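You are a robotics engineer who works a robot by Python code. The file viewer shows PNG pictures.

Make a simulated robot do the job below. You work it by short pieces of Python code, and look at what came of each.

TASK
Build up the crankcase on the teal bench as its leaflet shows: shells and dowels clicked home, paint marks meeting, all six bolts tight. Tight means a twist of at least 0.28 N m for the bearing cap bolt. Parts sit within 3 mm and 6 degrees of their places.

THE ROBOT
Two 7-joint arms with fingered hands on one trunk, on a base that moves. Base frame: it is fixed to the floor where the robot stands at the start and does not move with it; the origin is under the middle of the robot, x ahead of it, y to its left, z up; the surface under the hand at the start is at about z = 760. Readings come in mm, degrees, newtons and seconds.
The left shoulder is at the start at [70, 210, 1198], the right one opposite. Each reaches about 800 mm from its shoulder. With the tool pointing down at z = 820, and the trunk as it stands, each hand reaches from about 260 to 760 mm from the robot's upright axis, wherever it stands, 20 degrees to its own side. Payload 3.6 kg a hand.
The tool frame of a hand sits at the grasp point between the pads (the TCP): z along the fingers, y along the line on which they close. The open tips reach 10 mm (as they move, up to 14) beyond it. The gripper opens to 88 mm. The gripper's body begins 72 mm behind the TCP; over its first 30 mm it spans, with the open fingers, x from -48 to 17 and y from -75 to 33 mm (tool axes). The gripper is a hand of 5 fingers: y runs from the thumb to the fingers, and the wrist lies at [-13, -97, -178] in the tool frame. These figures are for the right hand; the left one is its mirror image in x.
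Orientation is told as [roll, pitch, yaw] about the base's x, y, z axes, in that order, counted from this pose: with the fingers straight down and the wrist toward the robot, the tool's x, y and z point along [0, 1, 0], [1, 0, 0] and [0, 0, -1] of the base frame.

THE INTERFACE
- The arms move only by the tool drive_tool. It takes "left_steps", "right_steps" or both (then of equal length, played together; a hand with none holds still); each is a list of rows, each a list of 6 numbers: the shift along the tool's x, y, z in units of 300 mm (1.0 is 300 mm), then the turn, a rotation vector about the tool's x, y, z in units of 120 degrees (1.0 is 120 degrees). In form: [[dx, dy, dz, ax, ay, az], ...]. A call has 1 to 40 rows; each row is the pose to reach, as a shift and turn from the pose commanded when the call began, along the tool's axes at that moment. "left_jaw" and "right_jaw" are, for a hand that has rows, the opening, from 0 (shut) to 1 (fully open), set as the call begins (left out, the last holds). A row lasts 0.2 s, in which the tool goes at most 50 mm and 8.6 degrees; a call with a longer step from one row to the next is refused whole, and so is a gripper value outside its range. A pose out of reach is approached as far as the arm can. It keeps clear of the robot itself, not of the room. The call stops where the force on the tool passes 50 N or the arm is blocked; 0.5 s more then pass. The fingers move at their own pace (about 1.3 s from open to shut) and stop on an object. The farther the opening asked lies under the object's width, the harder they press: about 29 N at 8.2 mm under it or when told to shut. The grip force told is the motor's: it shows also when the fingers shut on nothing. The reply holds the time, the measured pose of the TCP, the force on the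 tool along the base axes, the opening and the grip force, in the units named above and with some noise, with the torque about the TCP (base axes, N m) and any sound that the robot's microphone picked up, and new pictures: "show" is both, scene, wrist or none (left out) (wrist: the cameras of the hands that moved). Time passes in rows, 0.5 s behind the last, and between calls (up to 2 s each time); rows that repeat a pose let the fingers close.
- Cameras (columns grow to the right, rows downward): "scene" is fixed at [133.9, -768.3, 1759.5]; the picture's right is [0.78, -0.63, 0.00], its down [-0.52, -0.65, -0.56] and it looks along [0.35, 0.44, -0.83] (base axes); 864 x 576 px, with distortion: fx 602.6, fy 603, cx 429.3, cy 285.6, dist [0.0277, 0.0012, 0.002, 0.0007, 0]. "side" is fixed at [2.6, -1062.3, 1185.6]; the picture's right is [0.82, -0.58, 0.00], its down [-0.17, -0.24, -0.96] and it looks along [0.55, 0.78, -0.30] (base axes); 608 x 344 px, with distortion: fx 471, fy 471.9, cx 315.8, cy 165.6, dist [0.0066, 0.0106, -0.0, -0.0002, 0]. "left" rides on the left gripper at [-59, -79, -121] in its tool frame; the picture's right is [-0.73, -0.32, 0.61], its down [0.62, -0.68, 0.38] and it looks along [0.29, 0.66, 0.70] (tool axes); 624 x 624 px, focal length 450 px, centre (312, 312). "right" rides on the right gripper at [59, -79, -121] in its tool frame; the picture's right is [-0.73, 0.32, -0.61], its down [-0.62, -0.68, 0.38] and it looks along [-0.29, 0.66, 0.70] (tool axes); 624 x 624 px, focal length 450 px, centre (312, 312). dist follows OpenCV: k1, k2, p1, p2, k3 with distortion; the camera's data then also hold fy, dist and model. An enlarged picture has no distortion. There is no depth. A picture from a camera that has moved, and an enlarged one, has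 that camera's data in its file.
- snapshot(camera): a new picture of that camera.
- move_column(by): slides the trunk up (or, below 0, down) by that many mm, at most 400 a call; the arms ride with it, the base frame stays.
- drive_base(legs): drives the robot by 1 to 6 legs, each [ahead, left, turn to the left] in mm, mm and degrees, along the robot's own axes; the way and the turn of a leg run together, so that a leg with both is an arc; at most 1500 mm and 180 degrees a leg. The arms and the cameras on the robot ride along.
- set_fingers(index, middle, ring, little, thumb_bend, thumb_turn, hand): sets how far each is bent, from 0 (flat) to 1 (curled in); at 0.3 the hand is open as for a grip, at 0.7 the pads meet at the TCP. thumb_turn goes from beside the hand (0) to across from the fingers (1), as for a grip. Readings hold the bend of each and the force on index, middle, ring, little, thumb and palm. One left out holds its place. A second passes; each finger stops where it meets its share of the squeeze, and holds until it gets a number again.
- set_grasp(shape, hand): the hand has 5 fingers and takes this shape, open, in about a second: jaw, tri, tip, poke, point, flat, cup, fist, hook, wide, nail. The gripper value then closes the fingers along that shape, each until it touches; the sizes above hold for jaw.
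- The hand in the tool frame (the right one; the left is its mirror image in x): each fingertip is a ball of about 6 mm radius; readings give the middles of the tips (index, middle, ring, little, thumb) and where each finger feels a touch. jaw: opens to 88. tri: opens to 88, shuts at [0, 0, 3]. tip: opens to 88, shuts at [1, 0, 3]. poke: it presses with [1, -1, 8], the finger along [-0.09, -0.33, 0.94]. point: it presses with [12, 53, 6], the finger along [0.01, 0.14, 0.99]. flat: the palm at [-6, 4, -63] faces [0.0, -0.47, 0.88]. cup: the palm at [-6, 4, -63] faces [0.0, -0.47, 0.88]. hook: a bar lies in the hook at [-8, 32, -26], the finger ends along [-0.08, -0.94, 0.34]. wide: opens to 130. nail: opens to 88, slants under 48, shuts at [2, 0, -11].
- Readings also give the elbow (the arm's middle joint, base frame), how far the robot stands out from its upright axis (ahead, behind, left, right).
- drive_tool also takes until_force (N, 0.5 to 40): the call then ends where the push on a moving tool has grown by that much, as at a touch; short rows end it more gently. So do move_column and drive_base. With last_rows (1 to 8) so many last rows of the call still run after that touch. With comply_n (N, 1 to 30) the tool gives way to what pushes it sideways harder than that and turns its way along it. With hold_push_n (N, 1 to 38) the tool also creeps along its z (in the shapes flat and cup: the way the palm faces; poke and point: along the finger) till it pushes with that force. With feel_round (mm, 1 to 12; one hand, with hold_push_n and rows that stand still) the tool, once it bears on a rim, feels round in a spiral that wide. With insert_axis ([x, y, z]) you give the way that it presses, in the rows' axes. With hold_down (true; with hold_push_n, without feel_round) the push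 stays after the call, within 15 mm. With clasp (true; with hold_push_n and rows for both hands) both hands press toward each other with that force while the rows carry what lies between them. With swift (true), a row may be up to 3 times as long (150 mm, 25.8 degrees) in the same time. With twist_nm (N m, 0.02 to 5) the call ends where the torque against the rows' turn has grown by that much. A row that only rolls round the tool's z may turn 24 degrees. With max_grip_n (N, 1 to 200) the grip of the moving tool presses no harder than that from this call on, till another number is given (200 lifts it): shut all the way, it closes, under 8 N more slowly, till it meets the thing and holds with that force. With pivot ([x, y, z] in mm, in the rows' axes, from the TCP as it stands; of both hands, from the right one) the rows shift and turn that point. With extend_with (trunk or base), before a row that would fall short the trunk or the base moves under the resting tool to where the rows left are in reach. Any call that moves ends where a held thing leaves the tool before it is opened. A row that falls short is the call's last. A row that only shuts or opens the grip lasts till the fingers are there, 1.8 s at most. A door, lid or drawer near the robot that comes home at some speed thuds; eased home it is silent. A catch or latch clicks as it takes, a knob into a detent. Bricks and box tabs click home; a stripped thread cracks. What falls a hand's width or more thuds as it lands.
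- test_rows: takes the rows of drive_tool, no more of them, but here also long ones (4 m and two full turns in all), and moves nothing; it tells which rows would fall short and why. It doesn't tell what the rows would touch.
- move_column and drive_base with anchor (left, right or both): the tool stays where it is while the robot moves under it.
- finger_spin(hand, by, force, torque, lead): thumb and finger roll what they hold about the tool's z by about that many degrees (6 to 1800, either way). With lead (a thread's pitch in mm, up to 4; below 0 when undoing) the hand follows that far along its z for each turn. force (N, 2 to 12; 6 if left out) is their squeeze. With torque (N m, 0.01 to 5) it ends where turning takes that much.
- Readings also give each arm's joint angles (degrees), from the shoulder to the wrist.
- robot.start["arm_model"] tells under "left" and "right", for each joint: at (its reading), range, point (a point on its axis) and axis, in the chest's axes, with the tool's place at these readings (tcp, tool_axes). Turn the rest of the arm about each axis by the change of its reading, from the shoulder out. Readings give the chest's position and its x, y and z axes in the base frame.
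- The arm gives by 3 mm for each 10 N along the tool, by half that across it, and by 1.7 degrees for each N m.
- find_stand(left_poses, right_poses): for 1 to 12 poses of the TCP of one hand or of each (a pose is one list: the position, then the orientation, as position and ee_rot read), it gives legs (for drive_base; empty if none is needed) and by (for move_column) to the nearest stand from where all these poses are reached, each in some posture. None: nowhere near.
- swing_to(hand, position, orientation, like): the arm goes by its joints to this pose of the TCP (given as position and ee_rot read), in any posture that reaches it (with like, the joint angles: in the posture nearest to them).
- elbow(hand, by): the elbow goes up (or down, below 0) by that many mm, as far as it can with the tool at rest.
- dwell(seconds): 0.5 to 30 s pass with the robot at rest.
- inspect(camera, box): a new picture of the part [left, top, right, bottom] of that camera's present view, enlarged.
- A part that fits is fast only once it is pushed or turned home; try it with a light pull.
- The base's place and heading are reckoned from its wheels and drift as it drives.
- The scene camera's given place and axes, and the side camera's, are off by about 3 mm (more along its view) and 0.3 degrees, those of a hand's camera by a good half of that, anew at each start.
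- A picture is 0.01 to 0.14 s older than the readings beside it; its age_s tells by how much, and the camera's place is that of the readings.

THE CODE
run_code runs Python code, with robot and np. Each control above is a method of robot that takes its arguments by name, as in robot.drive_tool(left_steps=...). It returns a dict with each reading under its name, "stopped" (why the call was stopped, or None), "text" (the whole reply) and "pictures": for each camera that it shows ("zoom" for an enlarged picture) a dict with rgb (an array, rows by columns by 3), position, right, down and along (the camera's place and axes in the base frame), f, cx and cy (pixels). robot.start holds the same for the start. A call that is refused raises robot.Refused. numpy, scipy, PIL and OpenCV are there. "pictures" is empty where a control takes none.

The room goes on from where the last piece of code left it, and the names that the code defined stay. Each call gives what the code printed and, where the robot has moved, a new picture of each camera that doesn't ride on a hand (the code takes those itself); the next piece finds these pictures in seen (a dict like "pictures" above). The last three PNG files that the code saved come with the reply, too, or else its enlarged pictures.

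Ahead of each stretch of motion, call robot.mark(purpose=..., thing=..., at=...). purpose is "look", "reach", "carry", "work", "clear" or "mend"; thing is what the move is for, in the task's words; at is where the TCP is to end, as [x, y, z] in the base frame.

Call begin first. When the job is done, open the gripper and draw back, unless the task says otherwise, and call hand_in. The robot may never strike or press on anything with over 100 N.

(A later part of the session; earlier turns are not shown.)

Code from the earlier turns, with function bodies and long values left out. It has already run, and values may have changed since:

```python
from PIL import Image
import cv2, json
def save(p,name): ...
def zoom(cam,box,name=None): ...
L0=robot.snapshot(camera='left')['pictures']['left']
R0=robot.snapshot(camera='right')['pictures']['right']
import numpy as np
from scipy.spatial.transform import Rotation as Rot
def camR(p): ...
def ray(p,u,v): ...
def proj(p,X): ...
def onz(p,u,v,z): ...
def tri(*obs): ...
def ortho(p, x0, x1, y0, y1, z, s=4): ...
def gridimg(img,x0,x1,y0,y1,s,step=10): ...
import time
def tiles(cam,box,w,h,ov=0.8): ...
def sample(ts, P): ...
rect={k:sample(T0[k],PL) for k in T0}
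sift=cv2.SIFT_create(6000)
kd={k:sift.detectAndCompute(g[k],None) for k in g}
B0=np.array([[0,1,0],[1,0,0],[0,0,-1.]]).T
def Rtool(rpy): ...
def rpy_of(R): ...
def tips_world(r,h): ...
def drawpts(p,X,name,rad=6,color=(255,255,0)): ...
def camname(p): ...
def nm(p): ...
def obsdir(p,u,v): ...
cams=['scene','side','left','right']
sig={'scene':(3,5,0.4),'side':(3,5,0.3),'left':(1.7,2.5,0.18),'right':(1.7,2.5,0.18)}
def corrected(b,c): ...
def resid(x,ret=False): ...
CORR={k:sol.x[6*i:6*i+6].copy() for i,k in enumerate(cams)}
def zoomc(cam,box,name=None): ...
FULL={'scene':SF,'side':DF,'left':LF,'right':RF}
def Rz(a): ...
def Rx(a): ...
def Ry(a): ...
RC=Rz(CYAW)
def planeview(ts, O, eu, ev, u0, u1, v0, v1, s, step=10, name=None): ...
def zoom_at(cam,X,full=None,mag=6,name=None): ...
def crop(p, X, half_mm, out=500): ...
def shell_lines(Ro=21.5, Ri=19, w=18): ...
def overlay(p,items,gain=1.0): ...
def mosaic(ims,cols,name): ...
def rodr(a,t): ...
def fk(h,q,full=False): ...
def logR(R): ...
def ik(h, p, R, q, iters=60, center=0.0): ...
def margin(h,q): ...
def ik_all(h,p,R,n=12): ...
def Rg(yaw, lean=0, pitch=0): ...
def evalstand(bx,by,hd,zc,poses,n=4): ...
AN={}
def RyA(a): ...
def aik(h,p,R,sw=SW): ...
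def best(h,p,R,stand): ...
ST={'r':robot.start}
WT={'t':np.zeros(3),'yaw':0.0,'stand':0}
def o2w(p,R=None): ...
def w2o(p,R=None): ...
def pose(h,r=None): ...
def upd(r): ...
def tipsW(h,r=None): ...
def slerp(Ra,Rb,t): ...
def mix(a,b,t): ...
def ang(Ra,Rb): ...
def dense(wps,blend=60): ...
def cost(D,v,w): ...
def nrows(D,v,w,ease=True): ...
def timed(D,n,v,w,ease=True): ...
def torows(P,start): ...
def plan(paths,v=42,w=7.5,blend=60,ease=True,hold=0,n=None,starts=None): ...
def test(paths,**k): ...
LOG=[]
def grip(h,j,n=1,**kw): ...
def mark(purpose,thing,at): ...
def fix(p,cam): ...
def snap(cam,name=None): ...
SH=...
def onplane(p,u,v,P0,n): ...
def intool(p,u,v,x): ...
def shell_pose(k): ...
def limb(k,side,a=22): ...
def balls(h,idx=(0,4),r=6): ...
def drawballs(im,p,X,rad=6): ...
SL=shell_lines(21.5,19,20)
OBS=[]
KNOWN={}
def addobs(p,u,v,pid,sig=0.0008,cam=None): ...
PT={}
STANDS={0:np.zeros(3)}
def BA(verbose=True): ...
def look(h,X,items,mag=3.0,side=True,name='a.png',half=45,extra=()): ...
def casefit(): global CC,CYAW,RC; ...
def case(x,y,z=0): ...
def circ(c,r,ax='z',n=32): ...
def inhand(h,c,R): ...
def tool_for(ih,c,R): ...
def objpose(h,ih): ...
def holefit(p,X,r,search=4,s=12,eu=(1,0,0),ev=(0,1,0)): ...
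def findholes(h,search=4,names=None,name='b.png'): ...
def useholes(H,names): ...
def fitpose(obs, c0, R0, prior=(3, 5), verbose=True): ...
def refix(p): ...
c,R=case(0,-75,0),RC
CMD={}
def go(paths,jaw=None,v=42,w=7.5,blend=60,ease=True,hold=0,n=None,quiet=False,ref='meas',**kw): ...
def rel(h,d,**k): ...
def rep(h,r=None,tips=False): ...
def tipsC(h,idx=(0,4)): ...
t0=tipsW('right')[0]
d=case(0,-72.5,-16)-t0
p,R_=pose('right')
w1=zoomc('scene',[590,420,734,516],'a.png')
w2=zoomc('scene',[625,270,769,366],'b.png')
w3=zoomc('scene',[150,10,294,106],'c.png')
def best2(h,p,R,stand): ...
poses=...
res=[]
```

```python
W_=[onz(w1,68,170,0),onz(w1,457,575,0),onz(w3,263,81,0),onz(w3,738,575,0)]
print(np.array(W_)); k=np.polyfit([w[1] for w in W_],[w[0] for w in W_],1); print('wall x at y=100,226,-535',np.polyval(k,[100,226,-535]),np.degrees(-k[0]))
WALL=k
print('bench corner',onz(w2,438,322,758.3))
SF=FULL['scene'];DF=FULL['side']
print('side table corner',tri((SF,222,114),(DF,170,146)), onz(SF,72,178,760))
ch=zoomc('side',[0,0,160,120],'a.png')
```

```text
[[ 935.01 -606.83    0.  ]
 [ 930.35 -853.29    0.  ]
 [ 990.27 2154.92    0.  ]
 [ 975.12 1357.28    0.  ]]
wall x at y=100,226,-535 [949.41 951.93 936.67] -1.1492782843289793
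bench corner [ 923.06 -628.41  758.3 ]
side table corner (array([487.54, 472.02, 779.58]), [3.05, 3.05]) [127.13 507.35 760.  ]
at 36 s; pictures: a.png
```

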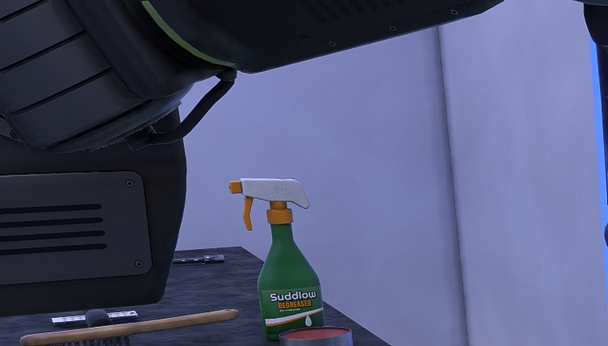

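```python
poses=[('left','G2',[657,3,777],Rg(-6,-40)),('left','midput',[493,-94,940],Rg(-1,-40)),('left','midpoke',[493,-94,920],Rg(-1,-25)),
('left','G3',[889,102,777],Rg(-5.6,0,-2)),('left','redput',[493,-19,940],Rg(-1,0,-2)),('left','redhi',[493,-19,1000],Rg(-1,0,-2)),
('left','S3',[897,226,777],Rg(-7,45,-2)),('left','flipa',[700,320,772],Rg(0,-40)),('left','flipb',[700,320,772],Rg(0,48)),
('left','blue',[803,28,790],Rg(4)),('left','yel',[648,-139,790],Rg(-88,-15)),('right','crank',[553,-533,850],Rg(-5)),('right','crankput',[491,-93,953],Rg(89)),('right','crankhi',[491,-93,1030],Rg(89)),
('right','Bput',[491,-168,940],Rg(-1)),('right','Yput',[491,-93,940],Rg(-1)),('right','Yhi',[491,-93,1020],Rg(-1)),('right','S1',[595,-301,777],Rg(19.5,-40)),('right','S2',[643,-396,777],Rg(92.8,0)),('right','red',[379,-395,790],Rg(102))]
res=[]
for bx in(60,90,120,150):
  for by in(-20,20,60,100):
    for hd in(-35,-30,-25,-20,-15,-10):
      for zc in(1000,1050,1100,1150,1200,1250):
        ms=np.array([best2(h,p,R,(bx,by,hd,zc))[0] for h,n,p,R in poses]); res.append((np.sort(ms)[:3].mean()+ms.min(),bx,by,hd,zc,ms))
res.sort(key=lambda r:-r[0]); print([n for h,n,p,R in poses])
for r in res[:14]: print(r[1:5],r[5].astype(int))
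```

```text
['G2', 'midput', 'midpoke', 'G3', 'redput', 'redhi', 'S3', 'flipa', 'flipb', 'blue', 'yel', 'crank', 'crankput', 'crankhi', 'Bput', 'Yput', 'Yhi', 'S1', 'S2', 'red']
(120, -20, -10, 1000) [27  0  4 36  6 10 23 41  8 25 29 38 30 23  7 13 15 10  1 21]
(150, 20, -10, 1000) [22  0  7 34  9  9 18 43  3 23 30 38 23 21  0  4 13 10  0 18]
(120, -20, -10, 1050) [31 -2  2 40  2  7 27 42  3 27 31 35 27 29  3  9 15 10  3 26]
(120, -20, -10, 1100) [37 -2  2 34  1  3 29 42  4 28 32 38 25 28  2  7 11 10  3 23]
(150, 20, -15, 1000) [18 -2  3 32  5  7 15 38  5 21 32 34 27 21  4  7 15 13 -3 17]
(150, 20, -10, 1050) [26  0  5 36  5 10 19 47  2 24 32 43 19 25 -3  0  7 10  2 23]
(150, -20, -10, 1000) [20 -5  0 34  2  8 19 41  7 24 30 38 24 24  2  7 14  7  6 22]
(150, 20, -15, 1050) [22 -4  1 36  2  6 17 44  4 23 35 32 24 27  0  4 10 12 -1 22]
(120, -20, -15, 1000) [23 -4  1 36  3  6 21 38 10 24 30 29 31 23 11 16 17 13 -4 20]
(150, 20, -10, 1150) [39  1  7 41  4  4 28 49  1 28 32 47 17 18 -4 -1  0 14  0 16]
(120, 20, -10, 1000) [29  4 11 36 12 10 21 46  5 24 28 38 28 20  6  9 14 13 -7 18]
(150, -20, -10, 1150) [37 -4  0 44 -2 -2 30 46  3 28 37 42 18 19 -3  2  3  8 11 19]
(150, 20, -15, 1100) [28 -4  1 39  0  2 23 43  0 24 36 39 22 25 -1  2  6 13 -3 20]
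(150, 20, -10, 1100) [32  0  5 40  4  6 23 50 -1 25 34 40 17 21 -5 -1  2 10  3 28]
at 36 s; pictures: none, as the robot has not moved
```

```python
pA=poses[:10]+poses[11:14]
res=[]
for bx in(60,80,100,120,140):
  for by in(20,50,80,110):
    for hd in(-20,-15,-10,-5,0):
      for zc in(1000,1050,1100,1150,1200):
        ms=np.array([best2(h,p,R,(bx,by,hd,zc))[0] for h,n,p,R in pA]); res.append((np.sort(ms)[:3].mean()+ms.min(),bx,by,hd,zc,ms))
res.sort(key=lambda r:-r[0]); print([n for h,n,p,R in pA])
for r in res[:10]: print(r[1:5],r[5].astype(int))
for zc in(1050,1100,1150):
    for r in [r for r in res if r[4]==zc][:3]: print(r[1:5],r[5].astype(int))
for h,n,p,R in pA:
    m,q,d,el=best2(h,p,R,(120,80,-10,1100)); print(n,round(m),q,round(d),el)
```

```text
['G2', 'midput', 'midpoke', 'G3', 'redput', 'redhi', 'S3', 'flipa', 'flipb', 'blue', 'crank', 'crankput', 'crankhi']
(140, 80, -20, 1200) [45  7 12 36 12  9 22 59 18 28 49 31 29]
(80, 20, -15, 1000) [34  6 12 24 14 11 27 44  8 25 31 26 17]
(80, 50, -20, 1000) [31  7 13 35 15  9 24 42  7 23 32 23 13]
(80, 50, -15, 1000) [35 11 17 14 17 13 19 48  5 25 31 23 15]
(60, 20, -20, 1000) [34  6 11 20 13  9 23 41 12 25 32 23 13]
(80, 80, -20, 1000) [33 12 18 32 16 11 23 46  4 24 30 20 11]
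(100, 80, -20, 1000) [28  9 16 34 14 10 18 42  4 22 31 21 12]
(100, 20, -10, 1000) [33  7 13 27 15 13 25 44  4 25 32 27 19]
(100, 50, -15, 1000) [31  8 14 35 16 10 21 48  5 23 29 25 16]
(140, 50, 0, 1000) [35 14 21 20 17 14 21 48  2 23 37 17 17]
(80, 50, -20, 1050) [35  5 11 32 11 14 28 49  4 26 36 26 20]
(80, 80, -20, 1050) [37 10 17 25 17 16 22 51  2 25 35 24 17]
(140, 80, -5, 1050) [37 14 21 26 18 17 23 45  0 25 44 18 19]
(140, 110, -10, 1100) [41 16 17 27 15 18 19 45  0 25 38 22 21]
(120, 110, -15, 1100) [41 15 20 27 18 20 19 46 -1 26 38 26 21]
(100, 110, -20, 1100) [40 13 20 26 18 19 17 48  0 26 37 26 21]
(120, 110, -20, 1150) [43 13 17 30 17 17 17 51 -1 27 42 30 25]
(120, 50, -20, 1150) [39  2  8 41  6  5 30 55  3 27 44 33 31]
(140, 110, -15, 1150) [43 15 16 31 13 18 18 49 -2 26 44 26 25]
G2 43 [ 58.37  38.42 -85.06 101.22  25.93 -37.57 102.76] 425 [470.8  403.54 966.5 ]
midput 13 [ 110.62   12.67 -113.05  130.63 -143.23   67.57  -18.59] 303 [ 515.94  266.8  1196.6 ]
midpoke 20 [ 125.27   -0.46 -120.78  123.87 -124.19   58.79  -22.04] 333 [ 473.72  204.6  1264.58]
G3 -30 None 999 None
redput 19 [ 138.62   -2.57 -121.91  125.11  -96.94   62.45  -47.02] 328 [ 427.08  201.7  1318.68]
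redhi 20 [ 150.33   -0.18 -120.88  123.27   96.44  -58.09  121.53] 336 [ 381.42  222.44 1358.89]
S3 -30 None 999 None
flipa 53 [ 19.67  67.42 -36.8   91.13  95.32 -27.49  19.79] 460 [338.01 537.57 981.63]
flipb 1 [ 100.49   29.22 -145.94   98.01   44.4   -79.65   83.64] 436 [ 518.46  362.44 1126.02]
blue 28 [  88.74    7.7  -118.33   55.8  -114.53   52.66  -99.55] 556 [ 528.54  238.76 1079.18]
crank 40 [ 84.32  78.94 -96.74  75.62  99.81 -41.48 -12.65] 508 [ 184.9  -443.07 1088.43]
crankput 26 [ 114.01   53.45 -112.97  118.33  128.37  -53.29  -49.16] 357 [ 299.24 -396.98 1173.26]
crankhi 24 [ 133.73   49.06 -123.32  114.84  -34.56   56.43  125.2 ] 371 [ 280.55 -378.77 1240.69]
at 36 s; pictures: none, as the robot has not moved
```

```python
p,R_=pose('right')
tg=(np.array([560,-450,1030.]),Rg(15,0))
path=[(p+[0,-8,70],R_),tg]
test({'right':path})
mark('clear','lower shell',tg[0])
go({'right':path})
def newstand():
    s=max(STANDS)+1; STANDS[s]=STANDS[WT['stand']].copy(); WT['stand']=s; CMD.clear()
def drive_to(x,y,hd,**kw):
    r=ST['r']; bx,by,bh=r['robot x, y, heading']; b=o2w([bx,by,0]); bh=bh+WT['yaw']
    d=Rz(bh).T@(np.array([x,y,0])-b); th=np.radians(hd-bh)
    # a leg with way and turn is an arc: solve for the way along the robot's own axes
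    if abs(th)>1e-4:
        M=np.array([[np.sin(th),-(1-np.cos(th))],[1-np.cos(th),np.sin(th)]])/th; l=np.linalg.solve(M,d[:2])
    else: l=d[:2]
    print('leg',l,hd-bh)
    r=upd(robot.drive_base(legs=[[float(l[0]),float(l[1]),float(hd-bh)]],**kw)); LOG.append(r['text']); newstand()
    print('base',r['robot x, y, heading'],r['chest position'],r['stopped']); rep('left'); rep('right'); return r
mark('reach','lower shell',[657,3,777])
drive_to(145,100,-20)
```

```text
10 rows: every row is in reach
right fingertips at the last pose, as now bent (base frame): [[555.0, -446.0, 1029.0], [559.0, -456.0, 1070.0], [559.0, -470.0, 1077.0], [560.0, -480.0, 1082.0], [555.0, -444.0, 1064.0]]
t=38.8 right p=[ 559.2 -446.7 1029.6] rpy=[ 0.1 -0.1 15. ] F=[-0.7  0.2 -0.8] T=[-0.01  0.04  0.01] w=0.0 g=0.1 ff=[0.1, 0.0, 0.0, 0.0, 0.0, 0.0] q=[-35.7, 139.2, -8.8, 85.1, 9.1, 24.6, 118.1] cz=1195.9
   err [-0.8  3.3 -0.4] 0.14 meas-cmd [-1.3  0.8  0.3] 0.14 rows 10
leg [126.4  120.67] -20.0
base [141.2, 99.2, -20.3] [143.6, 93.3, 1197.2] None
t=41.1 left p=[ 605.2  -95.2 1148.2] rpy=[  0.2   0.1 -20.2] F=[ 0.2 -0.3 -0.3] T=[ 0.03 -0.01  0.02] w=87.6 g=0.2 ff=[0.0, 0.0, 0.0, 0.1, 0.1, 0.1] q=[119.2, 18.3, -98.6, 103.4, 80.1, -81.1, 86.4] cz=1197.2
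t=41.1 right p=[ 510.9 -517.4 1031.9] rpy=[ 0.2 -0.3 -5.3] F=[ 0.1 -0.1 -0.4] T=[-0.01 -0.01 -0.01] w=0.0 g=0.0 ff=[0.0, 0.0, 0.0, 0.0, 0.0, 0.0] q=[-35.7, 139.3, -8.8, 85.1, 9.1, 24.7, 118.1] cz=1197.2
at 41 s; pictures: scene, side
```

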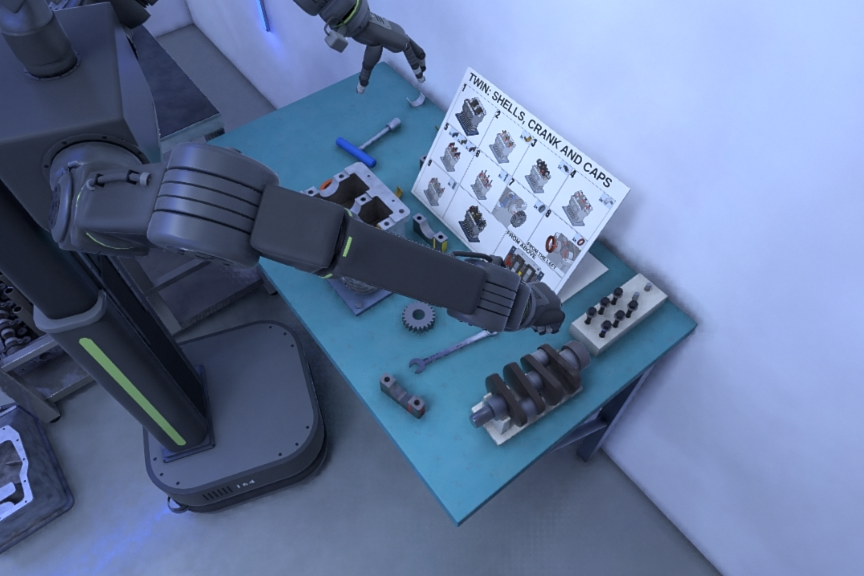

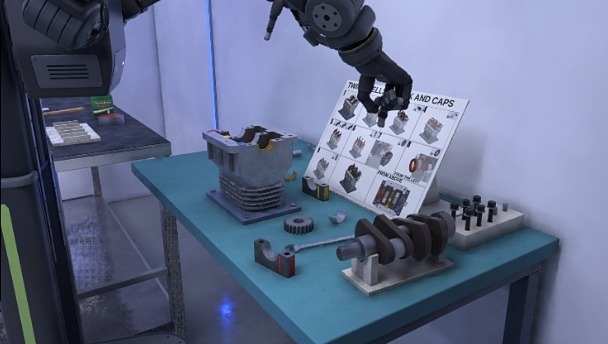

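```python
LG={'leaf%d'%(i*5+j):(uu,vv) for i,uu in enumerate(np.linspace(120,1080,7)) for j,vv in enumerate(np.linspace(130,820,5))}
def leafmap():
    A=np.array([LG[k] for k in LG]); B=np.array([PT[k] for k in LG]); m=B.mean(0); _,_,Vt=np.linalg.svd(B-m)
    H,_=cv2.findHomography(A,(B-m)@Vt[:2].T)
    def f(uv):
        q=np.c_[uv,np.ones(len(uv))]@H.T; return m+(q[:,:2]/q[:,2:])@Vt[:2]
    return f
def leafobs(h,add=True,name=None):
    f=snap(h); lm=leafmap(); Hh,Ww=rect['scene'].shape[:2]
    U,Vv=np.meshgrid(np.arange(Ww),np.arange(Hh)); P=lm(np.c_[U.ravel(),Vv.ravel()].astype(float)).reshape(Hh,Ww,3)
    G=np.array([PT[k] for k in LG]); uv=proj(f,G); ok=((G-f['position'])@f['along']>30)&(uv>0).all(1)&(uv<624).all(1)
    if ok.sum()<3: print(h,'leaflet not in view'); return 0
    lo=np.clip(uv[ok].min(0)-30,0,624); hi=np.clip(uv[ok].max(0)+30,0,624)
    ts=[fix(p,h) for p in tiles(h,[lo[0],lo[1],hi[0],hi[1]],260,260,0.85)]
    img=sample(ts,P); 
    if name: Image.fromarray(img).save(name)
    k2,d2=sift.detectAndCompute(cv2.cvtColor(img,cv2.COLOR_RGB2GRAY),None)
    good=[a for a,b in cv2.BFMatcher().knnMatch(kd['scene'][1],d2,k=2) if a.distance<0.75*b.distance]
    A=np.array([kd['scene'][0][a.queryIdx].pt for a in good]);B=np.array([k2[a.trainIdx].pt for a in good])
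    s=np.linalg.norm(A-B,axis=1)<70; A,B=A[s],B[s]
    if len(A)<20: print(h,'few matches',len(A)); return 0
    H,inl=cv2.findHomography(A,B,cv2.RANSAC,1.2); hull=cv2.convexHull(A[inl.ravel()>0].astype(np.float32)); n=0; D=[]
    for k,(uu,vv) in LG.items():
        if cv2.pointPolygonTest(hull,(float(uu),float(vv)),True)>-15:
            q=H@[uu,vv,1]; X=lm(np.array([q[:2]/q[2]]))[0]; D.append(X-PT[k]); n+=1
            if add: addobs(f,*proj(f,X)[0],k,0.001)
    print(h,'inliers',inl.sum(),'points',n,'mean offset',np.mean(D,0)); return n
leafobs('left'); leafobs('right')
BA(); casefit()
for k in FULL: FULL[k]=refix(FULL[k])
fl=snap('left'); fr=snap('right'); mosaic([fl['rgb'],fr['rgb']],2,'a.png')
```

```text
left inliers 1276 points 27 mean offset [ 0.01 -4.89  0.18]
right inliers 244 points 6 mean offset [-1.39 -2.34 -2.33]
CORR {'scene': array([ 1.79, -6.06, -5.11, -0.23, -0.35, -0.08]), 'side': array([-0.38, -6.89, -1.16,  0.16, -0.07,  0.23]), 'left': array([ 0.21, -3.73, -3.2 , -0.16, -0.19,  0.02]), 'right': array([ 1.34,  1.94, -5.19, -0.05, -0.34,  0.01])} 
STANDS {0: array([0., 0., 0.]), 1: array([-0.79, -3.35,  0.51])} mean shift [-3.52 -3.94  3.87] rms 0.28
worst [('g1b', 'right', 0, np.float64(1.72)), ('lth', 'side', 0, np.float64(1.65)), ('lix', 'scene', 0, np.float64(1.18)), ('lth', 'scene', 0, np.float64(1.04)), ('leaf27', 'right', 1, np.float64(1.01)), ('g1a', 'right', 0, np.float64(0.97))]
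case [490.56 -98.36 931.84] -1.21
at 41 s; pictures: a.png
```

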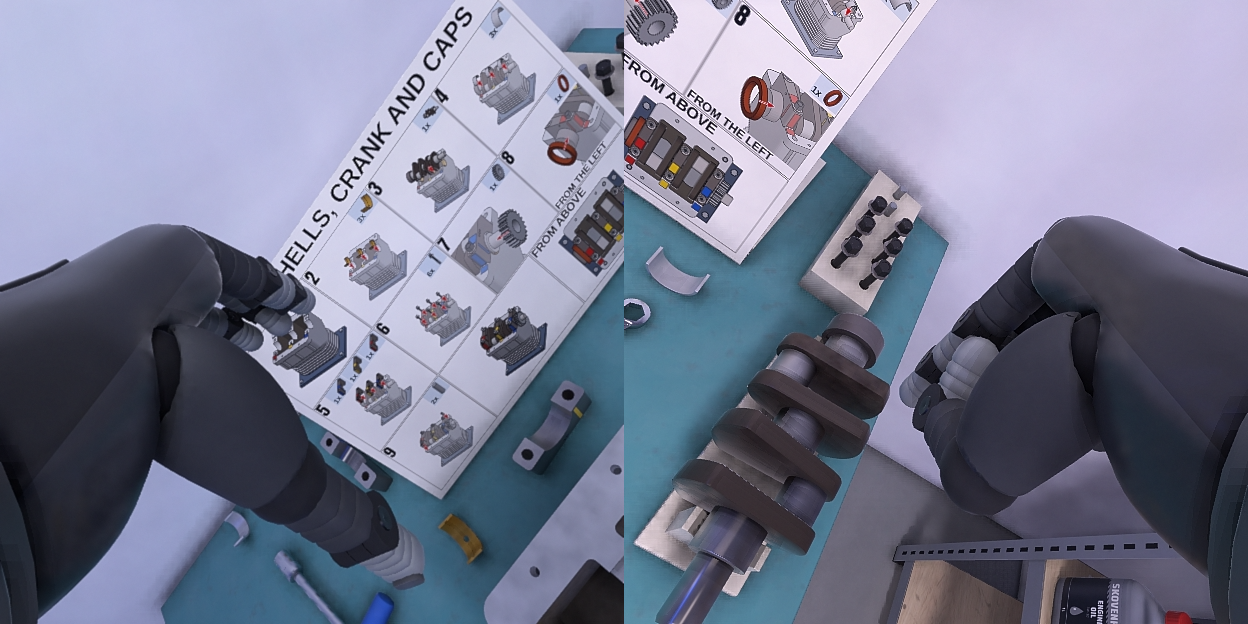

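```python
Ps=[robot.snapshot(camera='left')['pictures']['left'] for i in range(6)]
for p in Ps: print(p['position'],np.degrees(Rot.from_matrix(camR(p)@camR(Ps[0]).T).as_rotvec()).round(3))
Ps=[zoom('left',[300,300,500,500]) for i in range(3)]
for p in Ps: print(p['position'],p['f'],p['cx'],p['cy'])
p,R_=pose('left'); po,Ro=w2o(p,R_); print(Ro.T@(Ps[0]['position']-po), (camR(Ps[0])@Ro).round(4))
from collections import Counter
print(Counter((o['cam'],o['stand'],tuple(np.round(o['pos']))) for o in OBS))
```

```text
[ 511.7 -124.4 1270.1] [0. 0. 0.]
[ 511.7 -124.4 1270.1] [0. 0. 0.]
[ 511.7 -124.4 1270.1] [0. 0. 0.]
[ 511.7 -124.4 1270.1] [0. 0. 0.]
[ 511.7 -124.4 1270.1] [0. 0. 0.]
[ 511.7 -124.4 1270.1] [0. 0. 0.]
[ 511.7 -124.4 1270.1] 1402.3 37.4 37.4
[ 511.7 -124.4 1270.1] 1402.3 37.4 37.4
[ 511.7 -124.4 1270.1] 1402.3 37.4 37.4
[ -59.26  -77.88 -121.97] [[-0.73 -0.32  0.61]
 [ 0.62 -0.68  0.38]
 [ 0.29  0.66  0.7 ]]
Counter({('scene', 0, (np.float64(134.0), np.float64(-768.0), np.float64(1760.0))): 59, ('side', 0, (np.float64(3.0), np.float64(-1062.0), np.float64(1186.0))): 57, ('right', 0, (np.float64(273.0), np.float64(-380.0), np.float64(1236.0))): 31, ('left', 0, (np.float64(424.0), np.float64(-77.0), np.float64(1269.0))): 29, ('left', 1, (np.float64(512.0), np.float64(-124.0), np.float64(1270.0))): 27, ('right', 0, (np.float64(412.0), np.float64(-152.0), np.float64(1094.0))): 7, ('right', 1, (np.float64(437.0), np.float64(-451.0), np.float64(1151.0))): 6, ('right', 0, (np.float64(305.0), np.float64(-534.0), np.float64(933.0))): 5})
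at 41 s; pictures: 219_zoom.png, 220_zoom.png, 221_zoom.png
```

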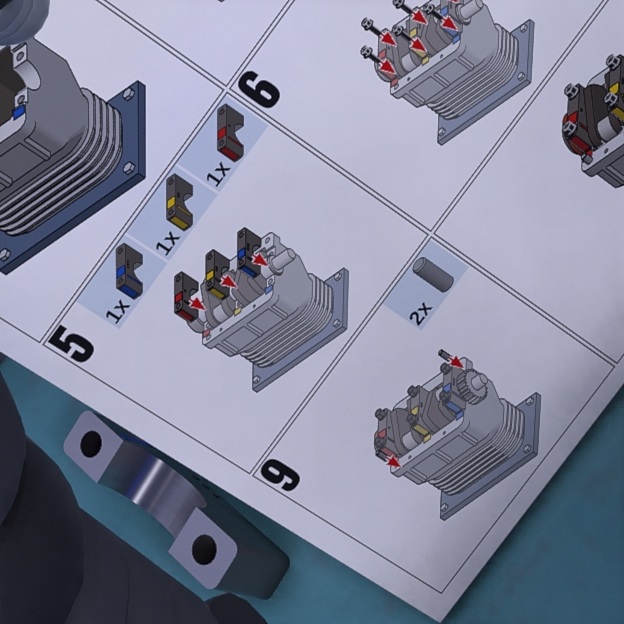

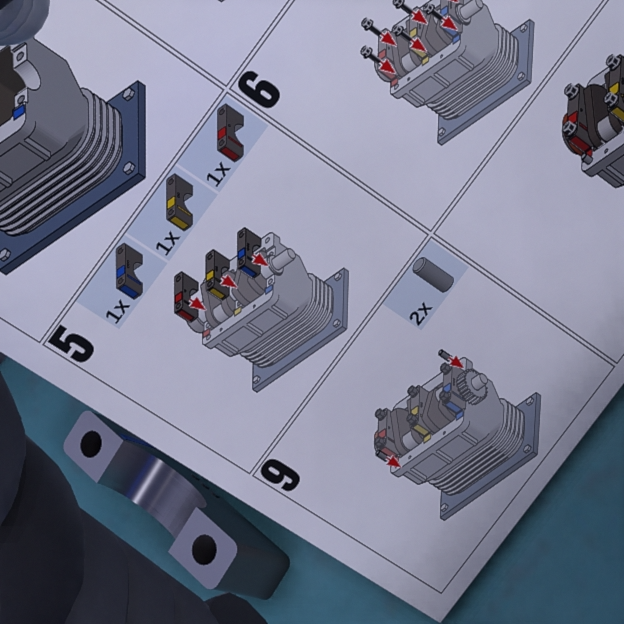

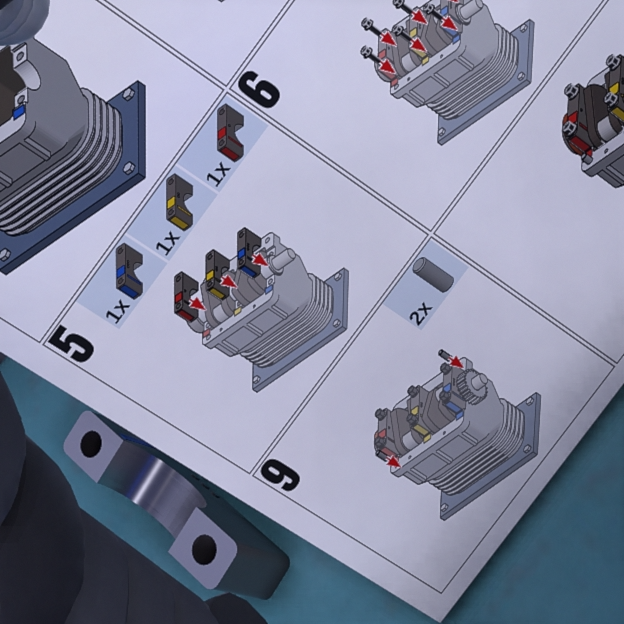

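```python
from scipy.sparse import lil_matrix
def BA(verbose=True,sp=0.35,sr=0.06):
    ids=sorted({o['id'] for o in OBS}); ix={k:i for i,k in enumerate(ids)}; sts=[s for s in sorted(STANDS) if s>0]; ns=len(sts)
    keys=[(o['cam'],o['stand'] if o['cam'] in('left','right') else 0,tuple(np.round(o['pos'],1))) for o in OBS]; shots=sorted(set(keys)); nh=len(shots); hi=np.array([shots.index(k) for k in keys])
    ci=np.array([cams.index(o['cam']) for o in OBS]); si=np.array([sts.index(o['stand'])+1 if (o['stand']>0 and o['cam'] in('left','right')) else 0 for o in OBS])
    pi=np.array([ix[o['id']] for o in OBS]); Pp=np.array([o['pos'] for o in OBS]); Rr=np.array([o['R'] for o in OBS]); Dd=np.array([o['dir'] for o in OBS]); Sg=np.array([o['sig'] for o in OBS])
    kn=[k for k in KNOWN if k in ix]; pr=np.concatenate([[sig[k][0],sig[k][0],sig[k][1]]+[sig[k][2]]*3 for k in cams])
    ph=np.ravel([[sp]*3+[sr]*3 if s[0] in('left','right') else [0.01]*3+[0.001]*3 for s in shots]); a0=24+3*ns; a1=a0+6*nh
    def f(x,ret=False):
        C=x[:24].reshape(4,6)[ci]+x[a0:a1].reshape(nh,6)[hi]; S=np.vstack([np.zeros(3),x[24:a0].reshape(ns,3)]); X=x[a1:].reshape(-1,3)
        Xw=X[pi]-np.c_[S[si,:2],np.zeros(len(si))]; a=np.radians(S[si,2]); ca,sa=np.cos(a),np.sin(a)
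        Xo=np.stack([ca*Xw[:,0]+sa*Xw[:,1],-sa*Xw[:,0]+ca*Xw[:,1],Xw[:,2]],1)
        c=np.einsum('nij,nj->ni',Rr,Xo-Pp)-C[:,:3]; w=np.radians(C[:,3:]); wc=np.cross(w,c); c=c+wc+0.5*np.cross(w,wc)
        n=np.linalg.norm(c,axis=1); e=c/n[:,None]-Dd
        if ret: return np.linalg.norm(e,axis=1)*n
        e=e/Sg[:,None]; m=np.linalg.norm(e,axis=1,keepdims=True); e=e/np.sqrt(np.sqrt(1+m*m/2))
        return np.concatenate([e.ravel(),x[:24]/pr,x[a0:a1]/ph,(S[1:]/[60,60,5]).ravel()]+[(X[ix[k]]-KNOWN[k][0])/KNOWN[k][1] for k in kn])
    x0=np.concatenate([np.ravel([CORR[k] for k in cams]),np.ravel([STANDS[s] for s in sts]),np.zeros(6*nh),np.ravel([PT[k] for k in ids])])
    x=x0.copy()
    for it in range(12):
        r=f(x); J=np.empty((len(r),len(x)))
        for j in range(len(x)):
            x[j]+=1e-4; J[:,j]=(f(x)-r)/1e-4; x[j]-=1e-4
        dx=np.linalg.solve(J.T@J+1e-6*np.eye(len(x)),-J.T@r); x+=dx
        if np.abs(dx).max()<0.02: break
    for i,k in enumerate(cams): CORR[k]=x[6*i:6*i+6].copy()
    for i,k in enumerate(sts): STANDS[k]=x[24+3*i:27+3*i].copy()
    X=x[a1:].reshape(-1,3); dX=X-np.array([PT[k] for k in ids])
    for k in ids: PT[k]=X[ix[k]].copy()
    S=STANDS[WT['stand']]; WT['t']=np.array([S[0],S[1],0]); WT['yaw']=S[2]
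    e=f(x,True)
    for k in FULL: FULL[k]=refix(FULL[k])
    if verbose:
        print('CORR',CORR,'\nSTANDS',STANDS,'mean shift',dX.mean(0),'rms',np.sqrt((e**2).mean()).round(2),'it',it)
        print('worst',[(OBS[i]['id'],OBS[i]['cam'],OBS[i]['stand'],round(float(e[i]),2)) for i in np.argsort(-e)[:5]])
        for s,v in list(zip(shots,x[a0:a1].reshape(nh,6))):
            if s[0] in('left','right') and (verbose==2 or s[1]==WT['stand']): print('  shot',s[0],s[1],np.array(s[2]),v)
KNOWN['Bn']=(np.array([457.0,-168.2,928.3]),np.array([0.7,0.7,0.4])); KNOWN['Bf']=(np.array([525.0,-169.6,928.3]),np.array([0.7,0.7,0.4]))
t=time.time(); BA(2); casefit(); print(time.time()-t, PT['gh'],PT['rc1'])
for h,P0 in(('left',L0),('right',R0)):
    p_,R_=np.array(robot.start[h+'_position']),Rtool(robot.start[h+'_ee_rot']); print(h,R_.T@(P0['position']-p_)); print(np.array2string(camR(P0)@R_,precision=4))
```

```text
CORR {'scene': array([ 2.02, -2.69, -3.  , -0.48, -0.29, -0.08]), 'side': array([ 0.23, -0.89,  0.27, -0.03, -0.01,  0.16]), 'left': array([-0.77, -1.67, -0.2 , -0.01,  0.07, -0.07]), 'right': array([-1.78,  0.44, -2.76, -0.11, -0.16, -0.11])} 
STANDS {0: array([0., 0., 0.]), 1: array([-0.56, -2.12,  0.43])} mean shift [ 2.76  4.3  -3.88] rms 0.16 it 2
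worst [('g1b', 'right', 0, 1.32), ('lix', 'scene', 0, 0.89), ('g1a', 'right', 0, 0.63), ('lth', 'side', 0, 0.63), ('g1d', 'side', 0, 0.55)]
  shot left 0 [ 423.5  -77.2 1268.7] [-0.11 -0.31  0.03 -0.04  0.02  0.02]
  shot left 1 [ 511.7 -124.4 1270.1] [ 0.08  0.23 -0.04  0.04 -0.01 -0.03]
  shot right 0 [ 272.6 -380.3 1236. ] [ 0.06 -0.05  0.02 -0.01 -0.01  0.01]
  shot right 0 [ 304.8 -534.4  933.1] [-0.21 -0.13 -0.11 -0.01  0.02 -0.  ]
  shot right 0 [ 411.5 -152.1 1094. ] [-0.21  0.33  0.02  0.03  0.03  0.02]
  shot right 1 [ 436.7 -451.4 1151.4] [ 0.28 -0.12  0.01 -0.02 -0.05 -0.04]
case [492.41 -93.87 928.43] -1.14
0.24480271339416504 [ 393.08 -548.57  760.2 ] [ 372.88 -363.2   798.18]
left [ -58.85  -78.71 -120.67]
[[-0.7252 -0.324   0.6075]
 [ 0.6251 -0.6797  0.3838]
 [ 0.2886  0.6581  0.6954]]
right [  57.6   -80.41 -120.96]
[[-0.7266  0.3241 -0.6058]
 [-0.6241 -0.6802  0.3845]
 [-0.2875  0.6574  0.6965]]
at 41 s; pictures: none, as the robot has not moved
```

```python
def orth(M): U,_,Vt=np.linalg.svd(M); return U@Vt
MR={'right':orth(np.array([[-0.7259,0.3240,-0.6066],[-0.6246,-0.6800,0.3841],[-0.2880,0.6577,0.6960]]))}
MR['left']=np.diag([-1,1,1])@MR['right']@np.diag([-1,1,1])
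MP={'right':np.array([58.8,-79.1,-121.0]),'left':np.array([-58.8,-79.1,-121.0])}
CP={}; DIFF={'left':[],'right':[]}
def campose(h):
    key=ST['r']['clock']
    if h not in CP or CP[h][0]!=key:
        p=robot.snapshot(camera=h)['pictures'][h]; R=camR(p).T@MR[h]; t=np.array(p['position'])-R@MP[h]; CP[h]=(key,t,R)
        r=ST['r']; Rr=Rtool(r[h+'_ee_rot']); DIFF[h].append(np.r_[R.T@(np.array(r[h+'_position'])-t),np.degrees(logR(R.T@Rr))])
    return CP[h][1],CP[h][2]
def pose(h,r=None): return o2w(*campose(h))
for h in('left','right'): print(h,pose(h)[0],rpy_of(pose(h)[1]),DIFF[h][-1])
ZB=758.4
fl=snap('left')
def shellview(h,k,mag=5,f=None):
    c,R=shell_pose(k); z=crop(zoom_at(h,c+[0,0,-8],f,mag),c+[0,0,-8],36,500); return z,overlay(z,[(SL,c,R)],1.2)
SH['G2']=([657.6,2.7],-6.0); SH['G3']=([890.2,101.7],-5.6); SH['S3']=([898.7,225.0],-7.3); SH['S1']=([596.3,-301.9],19.5); SH['S2']=([644.4,-396.5],92.8)
zG2,i1=shellview('left','G2',f=fl); zS3,i2=shellview('left','S3',f=fl); zS2,i3=shellview('right','S2')
mosaic([i1,i2,i3],3,'a.png')
```

```text
left [ 606.29  -93.5  1149.18] [  0.23   0.11 -19.72] [ 0.33 -1.13  0.98 -0.01 -0.03  0.05]
right [ 513.7  -515.52 1030.62] [-0.02 -0.14 -4.79] [-0.14  0.49 -1.28 -0.16  0.22  0.08]
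at 41 s; pictures: a.png
```

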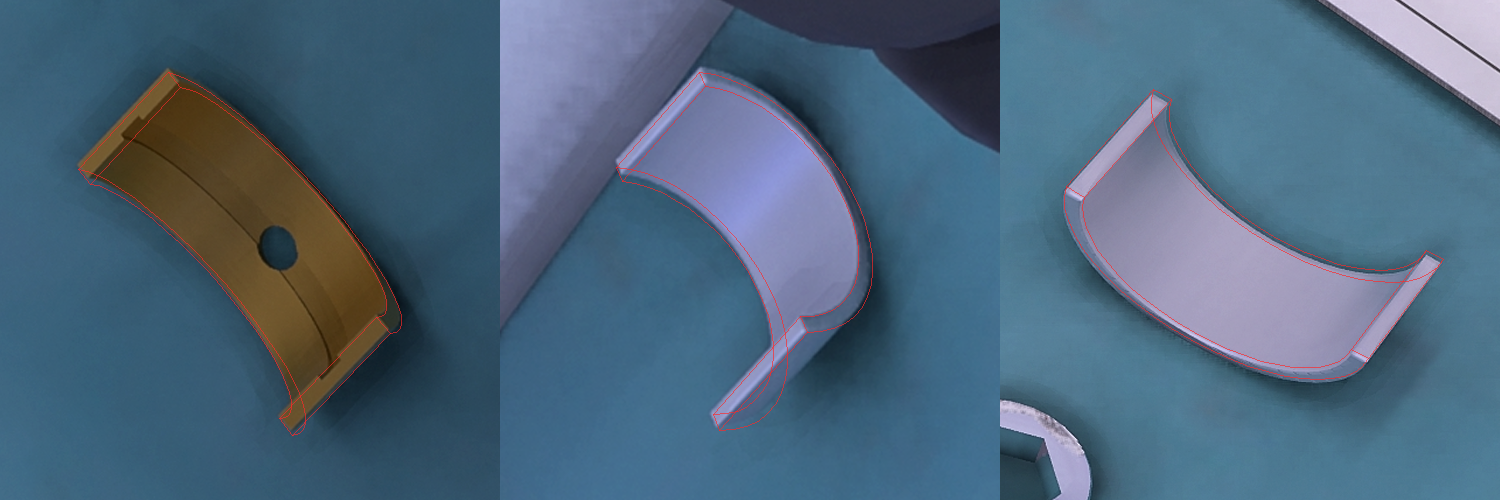

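```python
ENV={}
def box(name,c,R,half): ENV[name]=(np.array(c,float),np.array(R,float),np.array(half,float))
def setenv():
    box('bench',[634,-98,ZB-25],Rz(-1.15),[300,527,25]); box('wall',[np.polyval(WALL,0)+100,0,1000],Rz(-1.15),[100,2000,1000])
    box('flange',case(0,0,-4),RC,[85,85,8]); box('body',case(0,0,-90),RC,[72,85,80]); box('plate',case(0,0,-165),RC,[76,111,8])
    lm=leafmap(); a,b,c_=lm(np.array([[75.,100],[1125,100],[75,855]])); u=(b-a)/np.linalg.norm(b-a); v=(c_-a)/np.linalg.norm(c_-a)
    box('leaflet',(b+c_)/2,orth(np.c_[u,v,np.cross(u,v)]),[np.linalg.norm(b-a)/2+2,np.linalg.norm(c_-a)/2+2,2])
    box('sidetable',[0,870,390],np.eye(3),[490,400,395])
setenv()
box('crank',[548,-534,825],Rz(-5),[118,50,40]); box('stand',[550,-534,780],Rz(-5),[95,40,22]); box('rack',[806,-527,795],Rz(-1),[98,38,37])
box('redcap',[380,-396.5,778.4],Rz(-78),[46,10,20]); box('yelcap',[649,-140,778.4],Rz(-88),[46,10,20]); box('blucap',[804,28,778.4],Rz(4),[46,10,20])
box('twrench',[740,172,768],Rz(8),[88,66,11]); box('seal',[567,98,764.4],np.eye(3),[35,35,6]); box('gear',[506.5,-282,767.4],np.eye(3),[32,32,9]); box('spanner',[515,-376,762],Rz(-9),[95,14,5])
def sdf(X,b):
    c,R,hf=b; q=np.abs((X-c)@R)-hf; return np.linalg.norm(np.maximum(q,0),axis=-1)+np.minimum(q.max(-1),0)
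def handpts(h,shape='tip',op=54):
    y=op/2+6.5; S=[]
    def seg(a,b,r,n=4): S.extend([list(np.array(a,float)+(np.array(b,float)-a)*t)+[r] for t in np.linspace(0,1,n)])
    if shape!='poke':
        seg([0,-y,3],[0,-max(y+2,21),-12],7.5,2); seg([0,-max(y+2,21),-12],[0,-33,-45],9); seg([0,-33,-45],[0,-30,-75],14,3)
    else: seg([0,-14,-22],[0,-30,-45],9); seg([0,-33,-45],[0,-30,-75],14,3); y=0
    xs={'tip':[0],'poke':[1],'tri':[7,-7],'jaw':[5,-9,-23],'wide':[5,-9,-23]}[shape]
    for x in xs: seg([x,y,3],[x+2,0.55*y+21,-30],7.2); seg([x+2,0.55*y+21,-30],[x+6,22,-68],8.5)
    if shape in('jaw','wide'): seg([-36,y,-14],[-38,17,-65],7)
    else:
        for x,z in((-9,-24),(-23,-28),(-38,-33)):
            if not(shape=='tri' and x==-9): seg([x,0,z],[x,27,z],7.5)
    for x in(-35,-14,6):
        seg([x,18,-68],[x,-45,-108],15,5)
    seg([-13,-97,-178],[-13,-48,-113],46,4); S.append([-13,-97,-178,56]); S.append([62.5,-87,-129,27])
    S=np.array(S,float)
    if h=='left': S[:,0]*=-1
    return S
def chestpose():
    r=ST['r']; return o2w(r['chest position'],orth(np.array(r['chest axes'],float).T))
def check(P,shape='tip',op=54,skip=(),held=None,lim=25,arm=True):
    pc,Rc=chestpose()
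    for h,rows in P.items():
        S=handpts(h,shape[h] if isinstance(shape,dict) else shape,op[h] if isinstance(op,dict) else op)
        if held and h in held: S=np.vstack([S,held[h]])
        worst={}; wa={}; mm=[]
        for i,(p,R) in enumerate(rows):
            X=p+S[:,:3]@R.T
            for k,b in ENV.items():
                if k in skip: continue
                d=sdf(X,b)-S[:,3]; j=d.argmin()
                if d[j]<worst.get(k,(lim,))[0]: worst[k]=(round(float(d[j]),1),i,tuple(int(a) for a in S[j,:3]))
            if arm:
                r=aik(h,Rc.T@(p-pc),Rc.T@R)
                if r is None: mm.append(-99); continue
                Q,mg,El,d=r; m=mg.max(0); mm.append(int(m.max())); ok=m>max(0,m.max()*0.3)
                if ok.any():
                    E=pc+El[ok]@Rc.T; Wp=p+R@AN[h]['wt']; Y=E[:,None,:]+(Wp-E)[:,None,:]*np.linspace(0,0.85,6)[None,:,None]
                    for k,b in ENV.items():
                        d=(sdf(Y,b)-np.array([65,55,48,48,48,48])).min(1)
                        if d.min()<wa.get(k,(lim,))[0]: wa[k]=(round(float(d.min())),round(float(d.max())),i)
        print(h,'hand clearance',worst,'\n   arm (min,max over elbow, row)',wa,'\n   margins',mm)
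def test(paths,shape='tip',op=54,skip=(),held=None,**k):
    P,rows=plan(paths,**k); r=robot.test_rows(**rows); print(len(list(P.values())[0]),'rows:',[l for l in r['text'].split('\n') if 'fingertips at' not in l]); check(P,shape,op,skip,held); return P
TIPC=np.array([0,-0.4,3.2])
def shellgrasp(k,lean,pitch=0,d=4.6,flip=False):
    c,R=shell_pose(k); Rt=Rz(SH[k][1]+(180 if flip else 0))@Ry(-pitch)@B0@Ry(lean); return c+[0,0,-d]-Rt@TIPC,Rt
g=shellgrasp('G2',-40)
path=[(g[0]+[0,60,190],slerp(pose('left')[1],g[1],0.85)),(g[0]+[0,22,60],g[1]),g]
P=test({'left':path})
```

```text
13 rows: ['every row is in reach']
left hand clearance {'bench': (9.6, 12, (0, -33, 3)), 'leaflet': (6.4, 12, (0, 33, 3)), 'twrench': (22.3, 12, (35, 18, -68))} 
   arm (min,max over elbow, row) {} 
   margins [23, 24, 23, 20, 17, 16, 18, 21, 26, 32, 38, 43, 45]
at 41 s; pictures: scene, side
```

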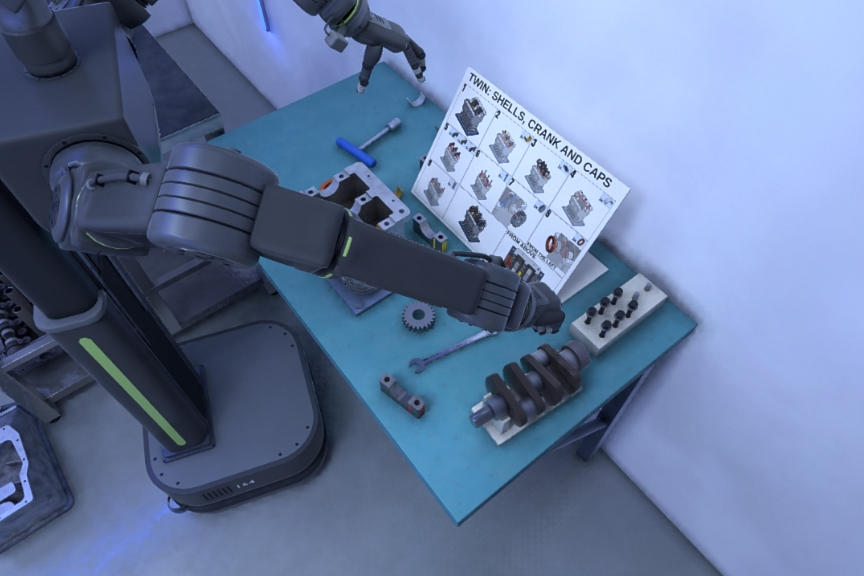

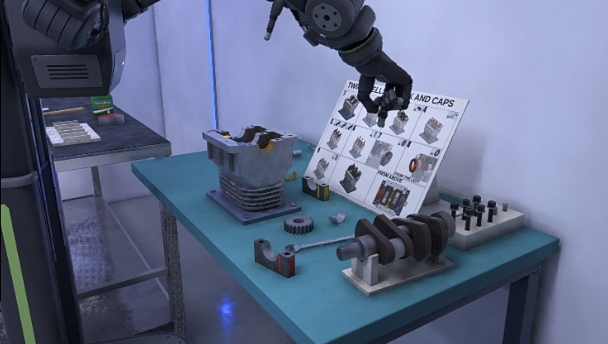

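```python
g=shellgrasp('G2',-32)
path=[(g[0]+[0,60,190],slerp(pose('left')[1],g[1],0.9)),(g[0]+[0,22,60],g[1]),g]
P,_=plan({'left':path}); check(P)
mark('reach','lower shell',g[0])
upd(robot.set_grasp(shape='tip',hand='left'))
go({'left':path},jaw={'left':53/88}); rep('left',tips=True); print(DIFF['left'][-1])
c,R=shell_pose('G2')
V=look('left',c,[(SL,c,R)],mag=2.6,side=('side',))
```

```text
left hand clearance {'bench': (9.6, 12, (0, -33, 3)), 'flange': (12.2, 12, (-62, -87, -129)), 'body': (12.7, 12, (-62, -87, -129)), 'leaflet': (6.4, 12, (0, 33, 3))} 
   arm (min,max over elbow, row) {} 
   margins [23, 23, 24, 21, 18, 17, 18, 21, 25, 31, 37, 39, 40]
t=45.7 left p=[658.13   3.33 777.87] rpy=[-31.84   0.01  -6.01] F=[ 0.3 -0.1 -1.2] T=[0.   0.02 0.  ] w=54.4 g=0.1 ff=[0.0, 0.1, 0.1, 0.0, 0.1, 0.0] q=[66.5, 40.4, -112.2, 100.1, 2.1, -40.9, 137.3] cz=1197.1
   err [-0.04 -1.01 -0.14] 0.16 meas-cmd [-0.04 -1.01 -0.14] 0.16 rows 13
t=45.7 left p=[658.13   3.33 777.87] rpy=[-31.84   0.01  -6.01] F=[ 0.3 -0.1 -1.2] T=[0.   0.02 0.  ] w=54.4 g=0.1 ff=[0.0, 0.1, 0.1, 0.0, 0.1, 0.0] q=[66.5, 40.4, -112.2, 100.1, 2.1, -40.9, 137.3] cz=1197.1
  tips [[0.0, 32.2, 3.7], [7.1, -3.0, -39.0], [21.5, -6.7, -46.4], [29.1, -7.1, -52.0], [0.1, -32.8, 3.8]] bend [0.45, 0.93, 0.95, 0.96, 0.45, 0.99]
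[-0.55  0.65  0.19 -0.03  0.04 -0.02]
at 46 s; pictures: scene, side, a.png
```

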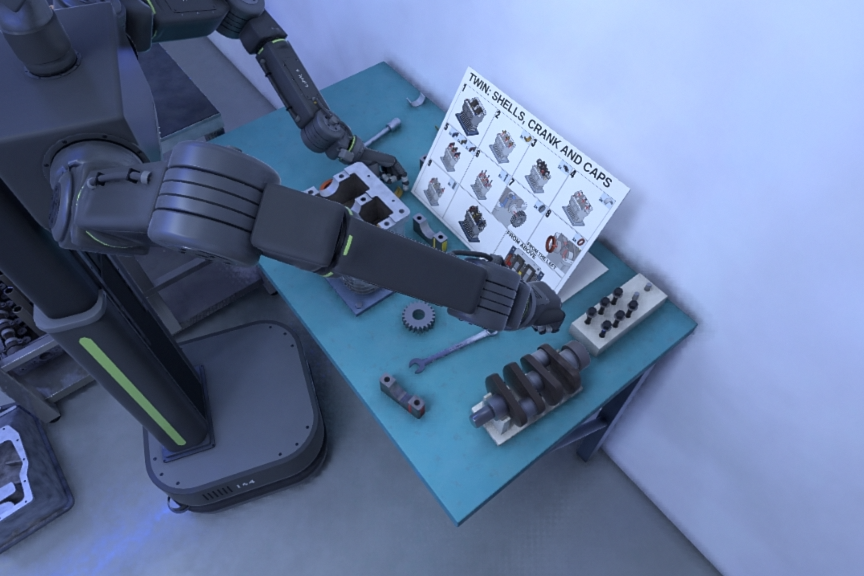

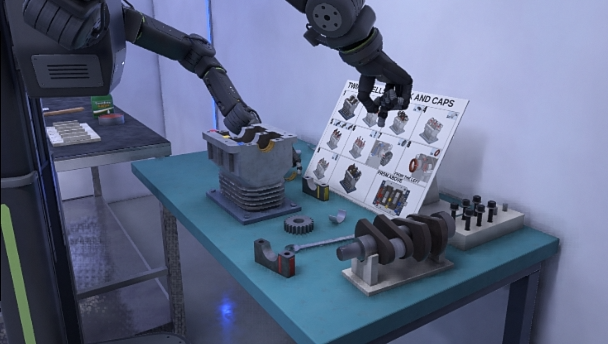

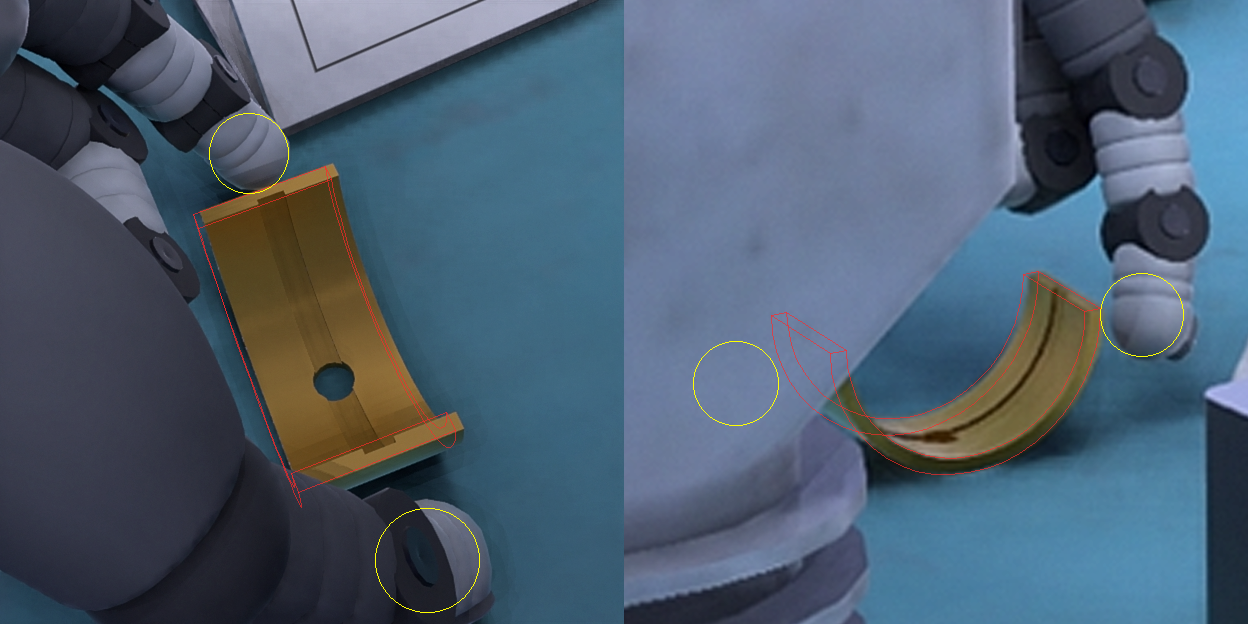

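```python
grip('left',0.0,max_grip_n=5)
assert 30<ST['r']['left_gripper_width']<44
IH=inhand('left',c+[0,-0.5,0.5],R)
p0,R0_=pose('left'); tgt=tool_for(IH,case(0,0,33),RC)
path=[(p0+[0,25,110],R0_),(p0+[-15,15,235],R0_),(tgt[0]+[15,10,45],tgt[1]),tgt]
held={'left':np.array([list(IH[0]+IH[1]@[0,0,-8])+[16]])}
P=test({'left':path},op=40,held=held)
```

```text
t=47.4 left p=[658.23   3.46 777.87] rpy=[-31.83   0.02  -6.  ] F=[-0.3  0.4  0.1] T=[-0.01  0.01  0.  ] w=35.0 g=5.4 ff=[4.7, 0.0, 0.0, 0.0, 4.5, 0.0] q=[66.5, 40.4, -112.2, 100.1, 2.1, -40.9, 137.3] cz=1197.1
  tips [[0.2, 21.4, 3.9], [7.4, -3.5, -44.9], [21.1, -5.5, -50.7], [29.8, -6.7, -55.3], [0.3, -27.4, 3.1]] bend [0.54, 0.97, 0.98, 0.99, 0.52, 1.0]
13 rows: ['every row is in reach']
left hand clearance {'bench': (13.0, 0, (1, 0, 5)), 'flange': (5.0, 12, (1, 0, 5)), 'body': (18.1, 0, (-62, -87, -129)), 'leaflet': (19.8, 0, (0, 26, 3))} 
   arm (min,max over elbow, row) {} 
   margins [39, 35, 29, 24, 20, 17, 13, 10, 8, 8, 9, 10, 11]
at 47 s; pictures: scene, side
```

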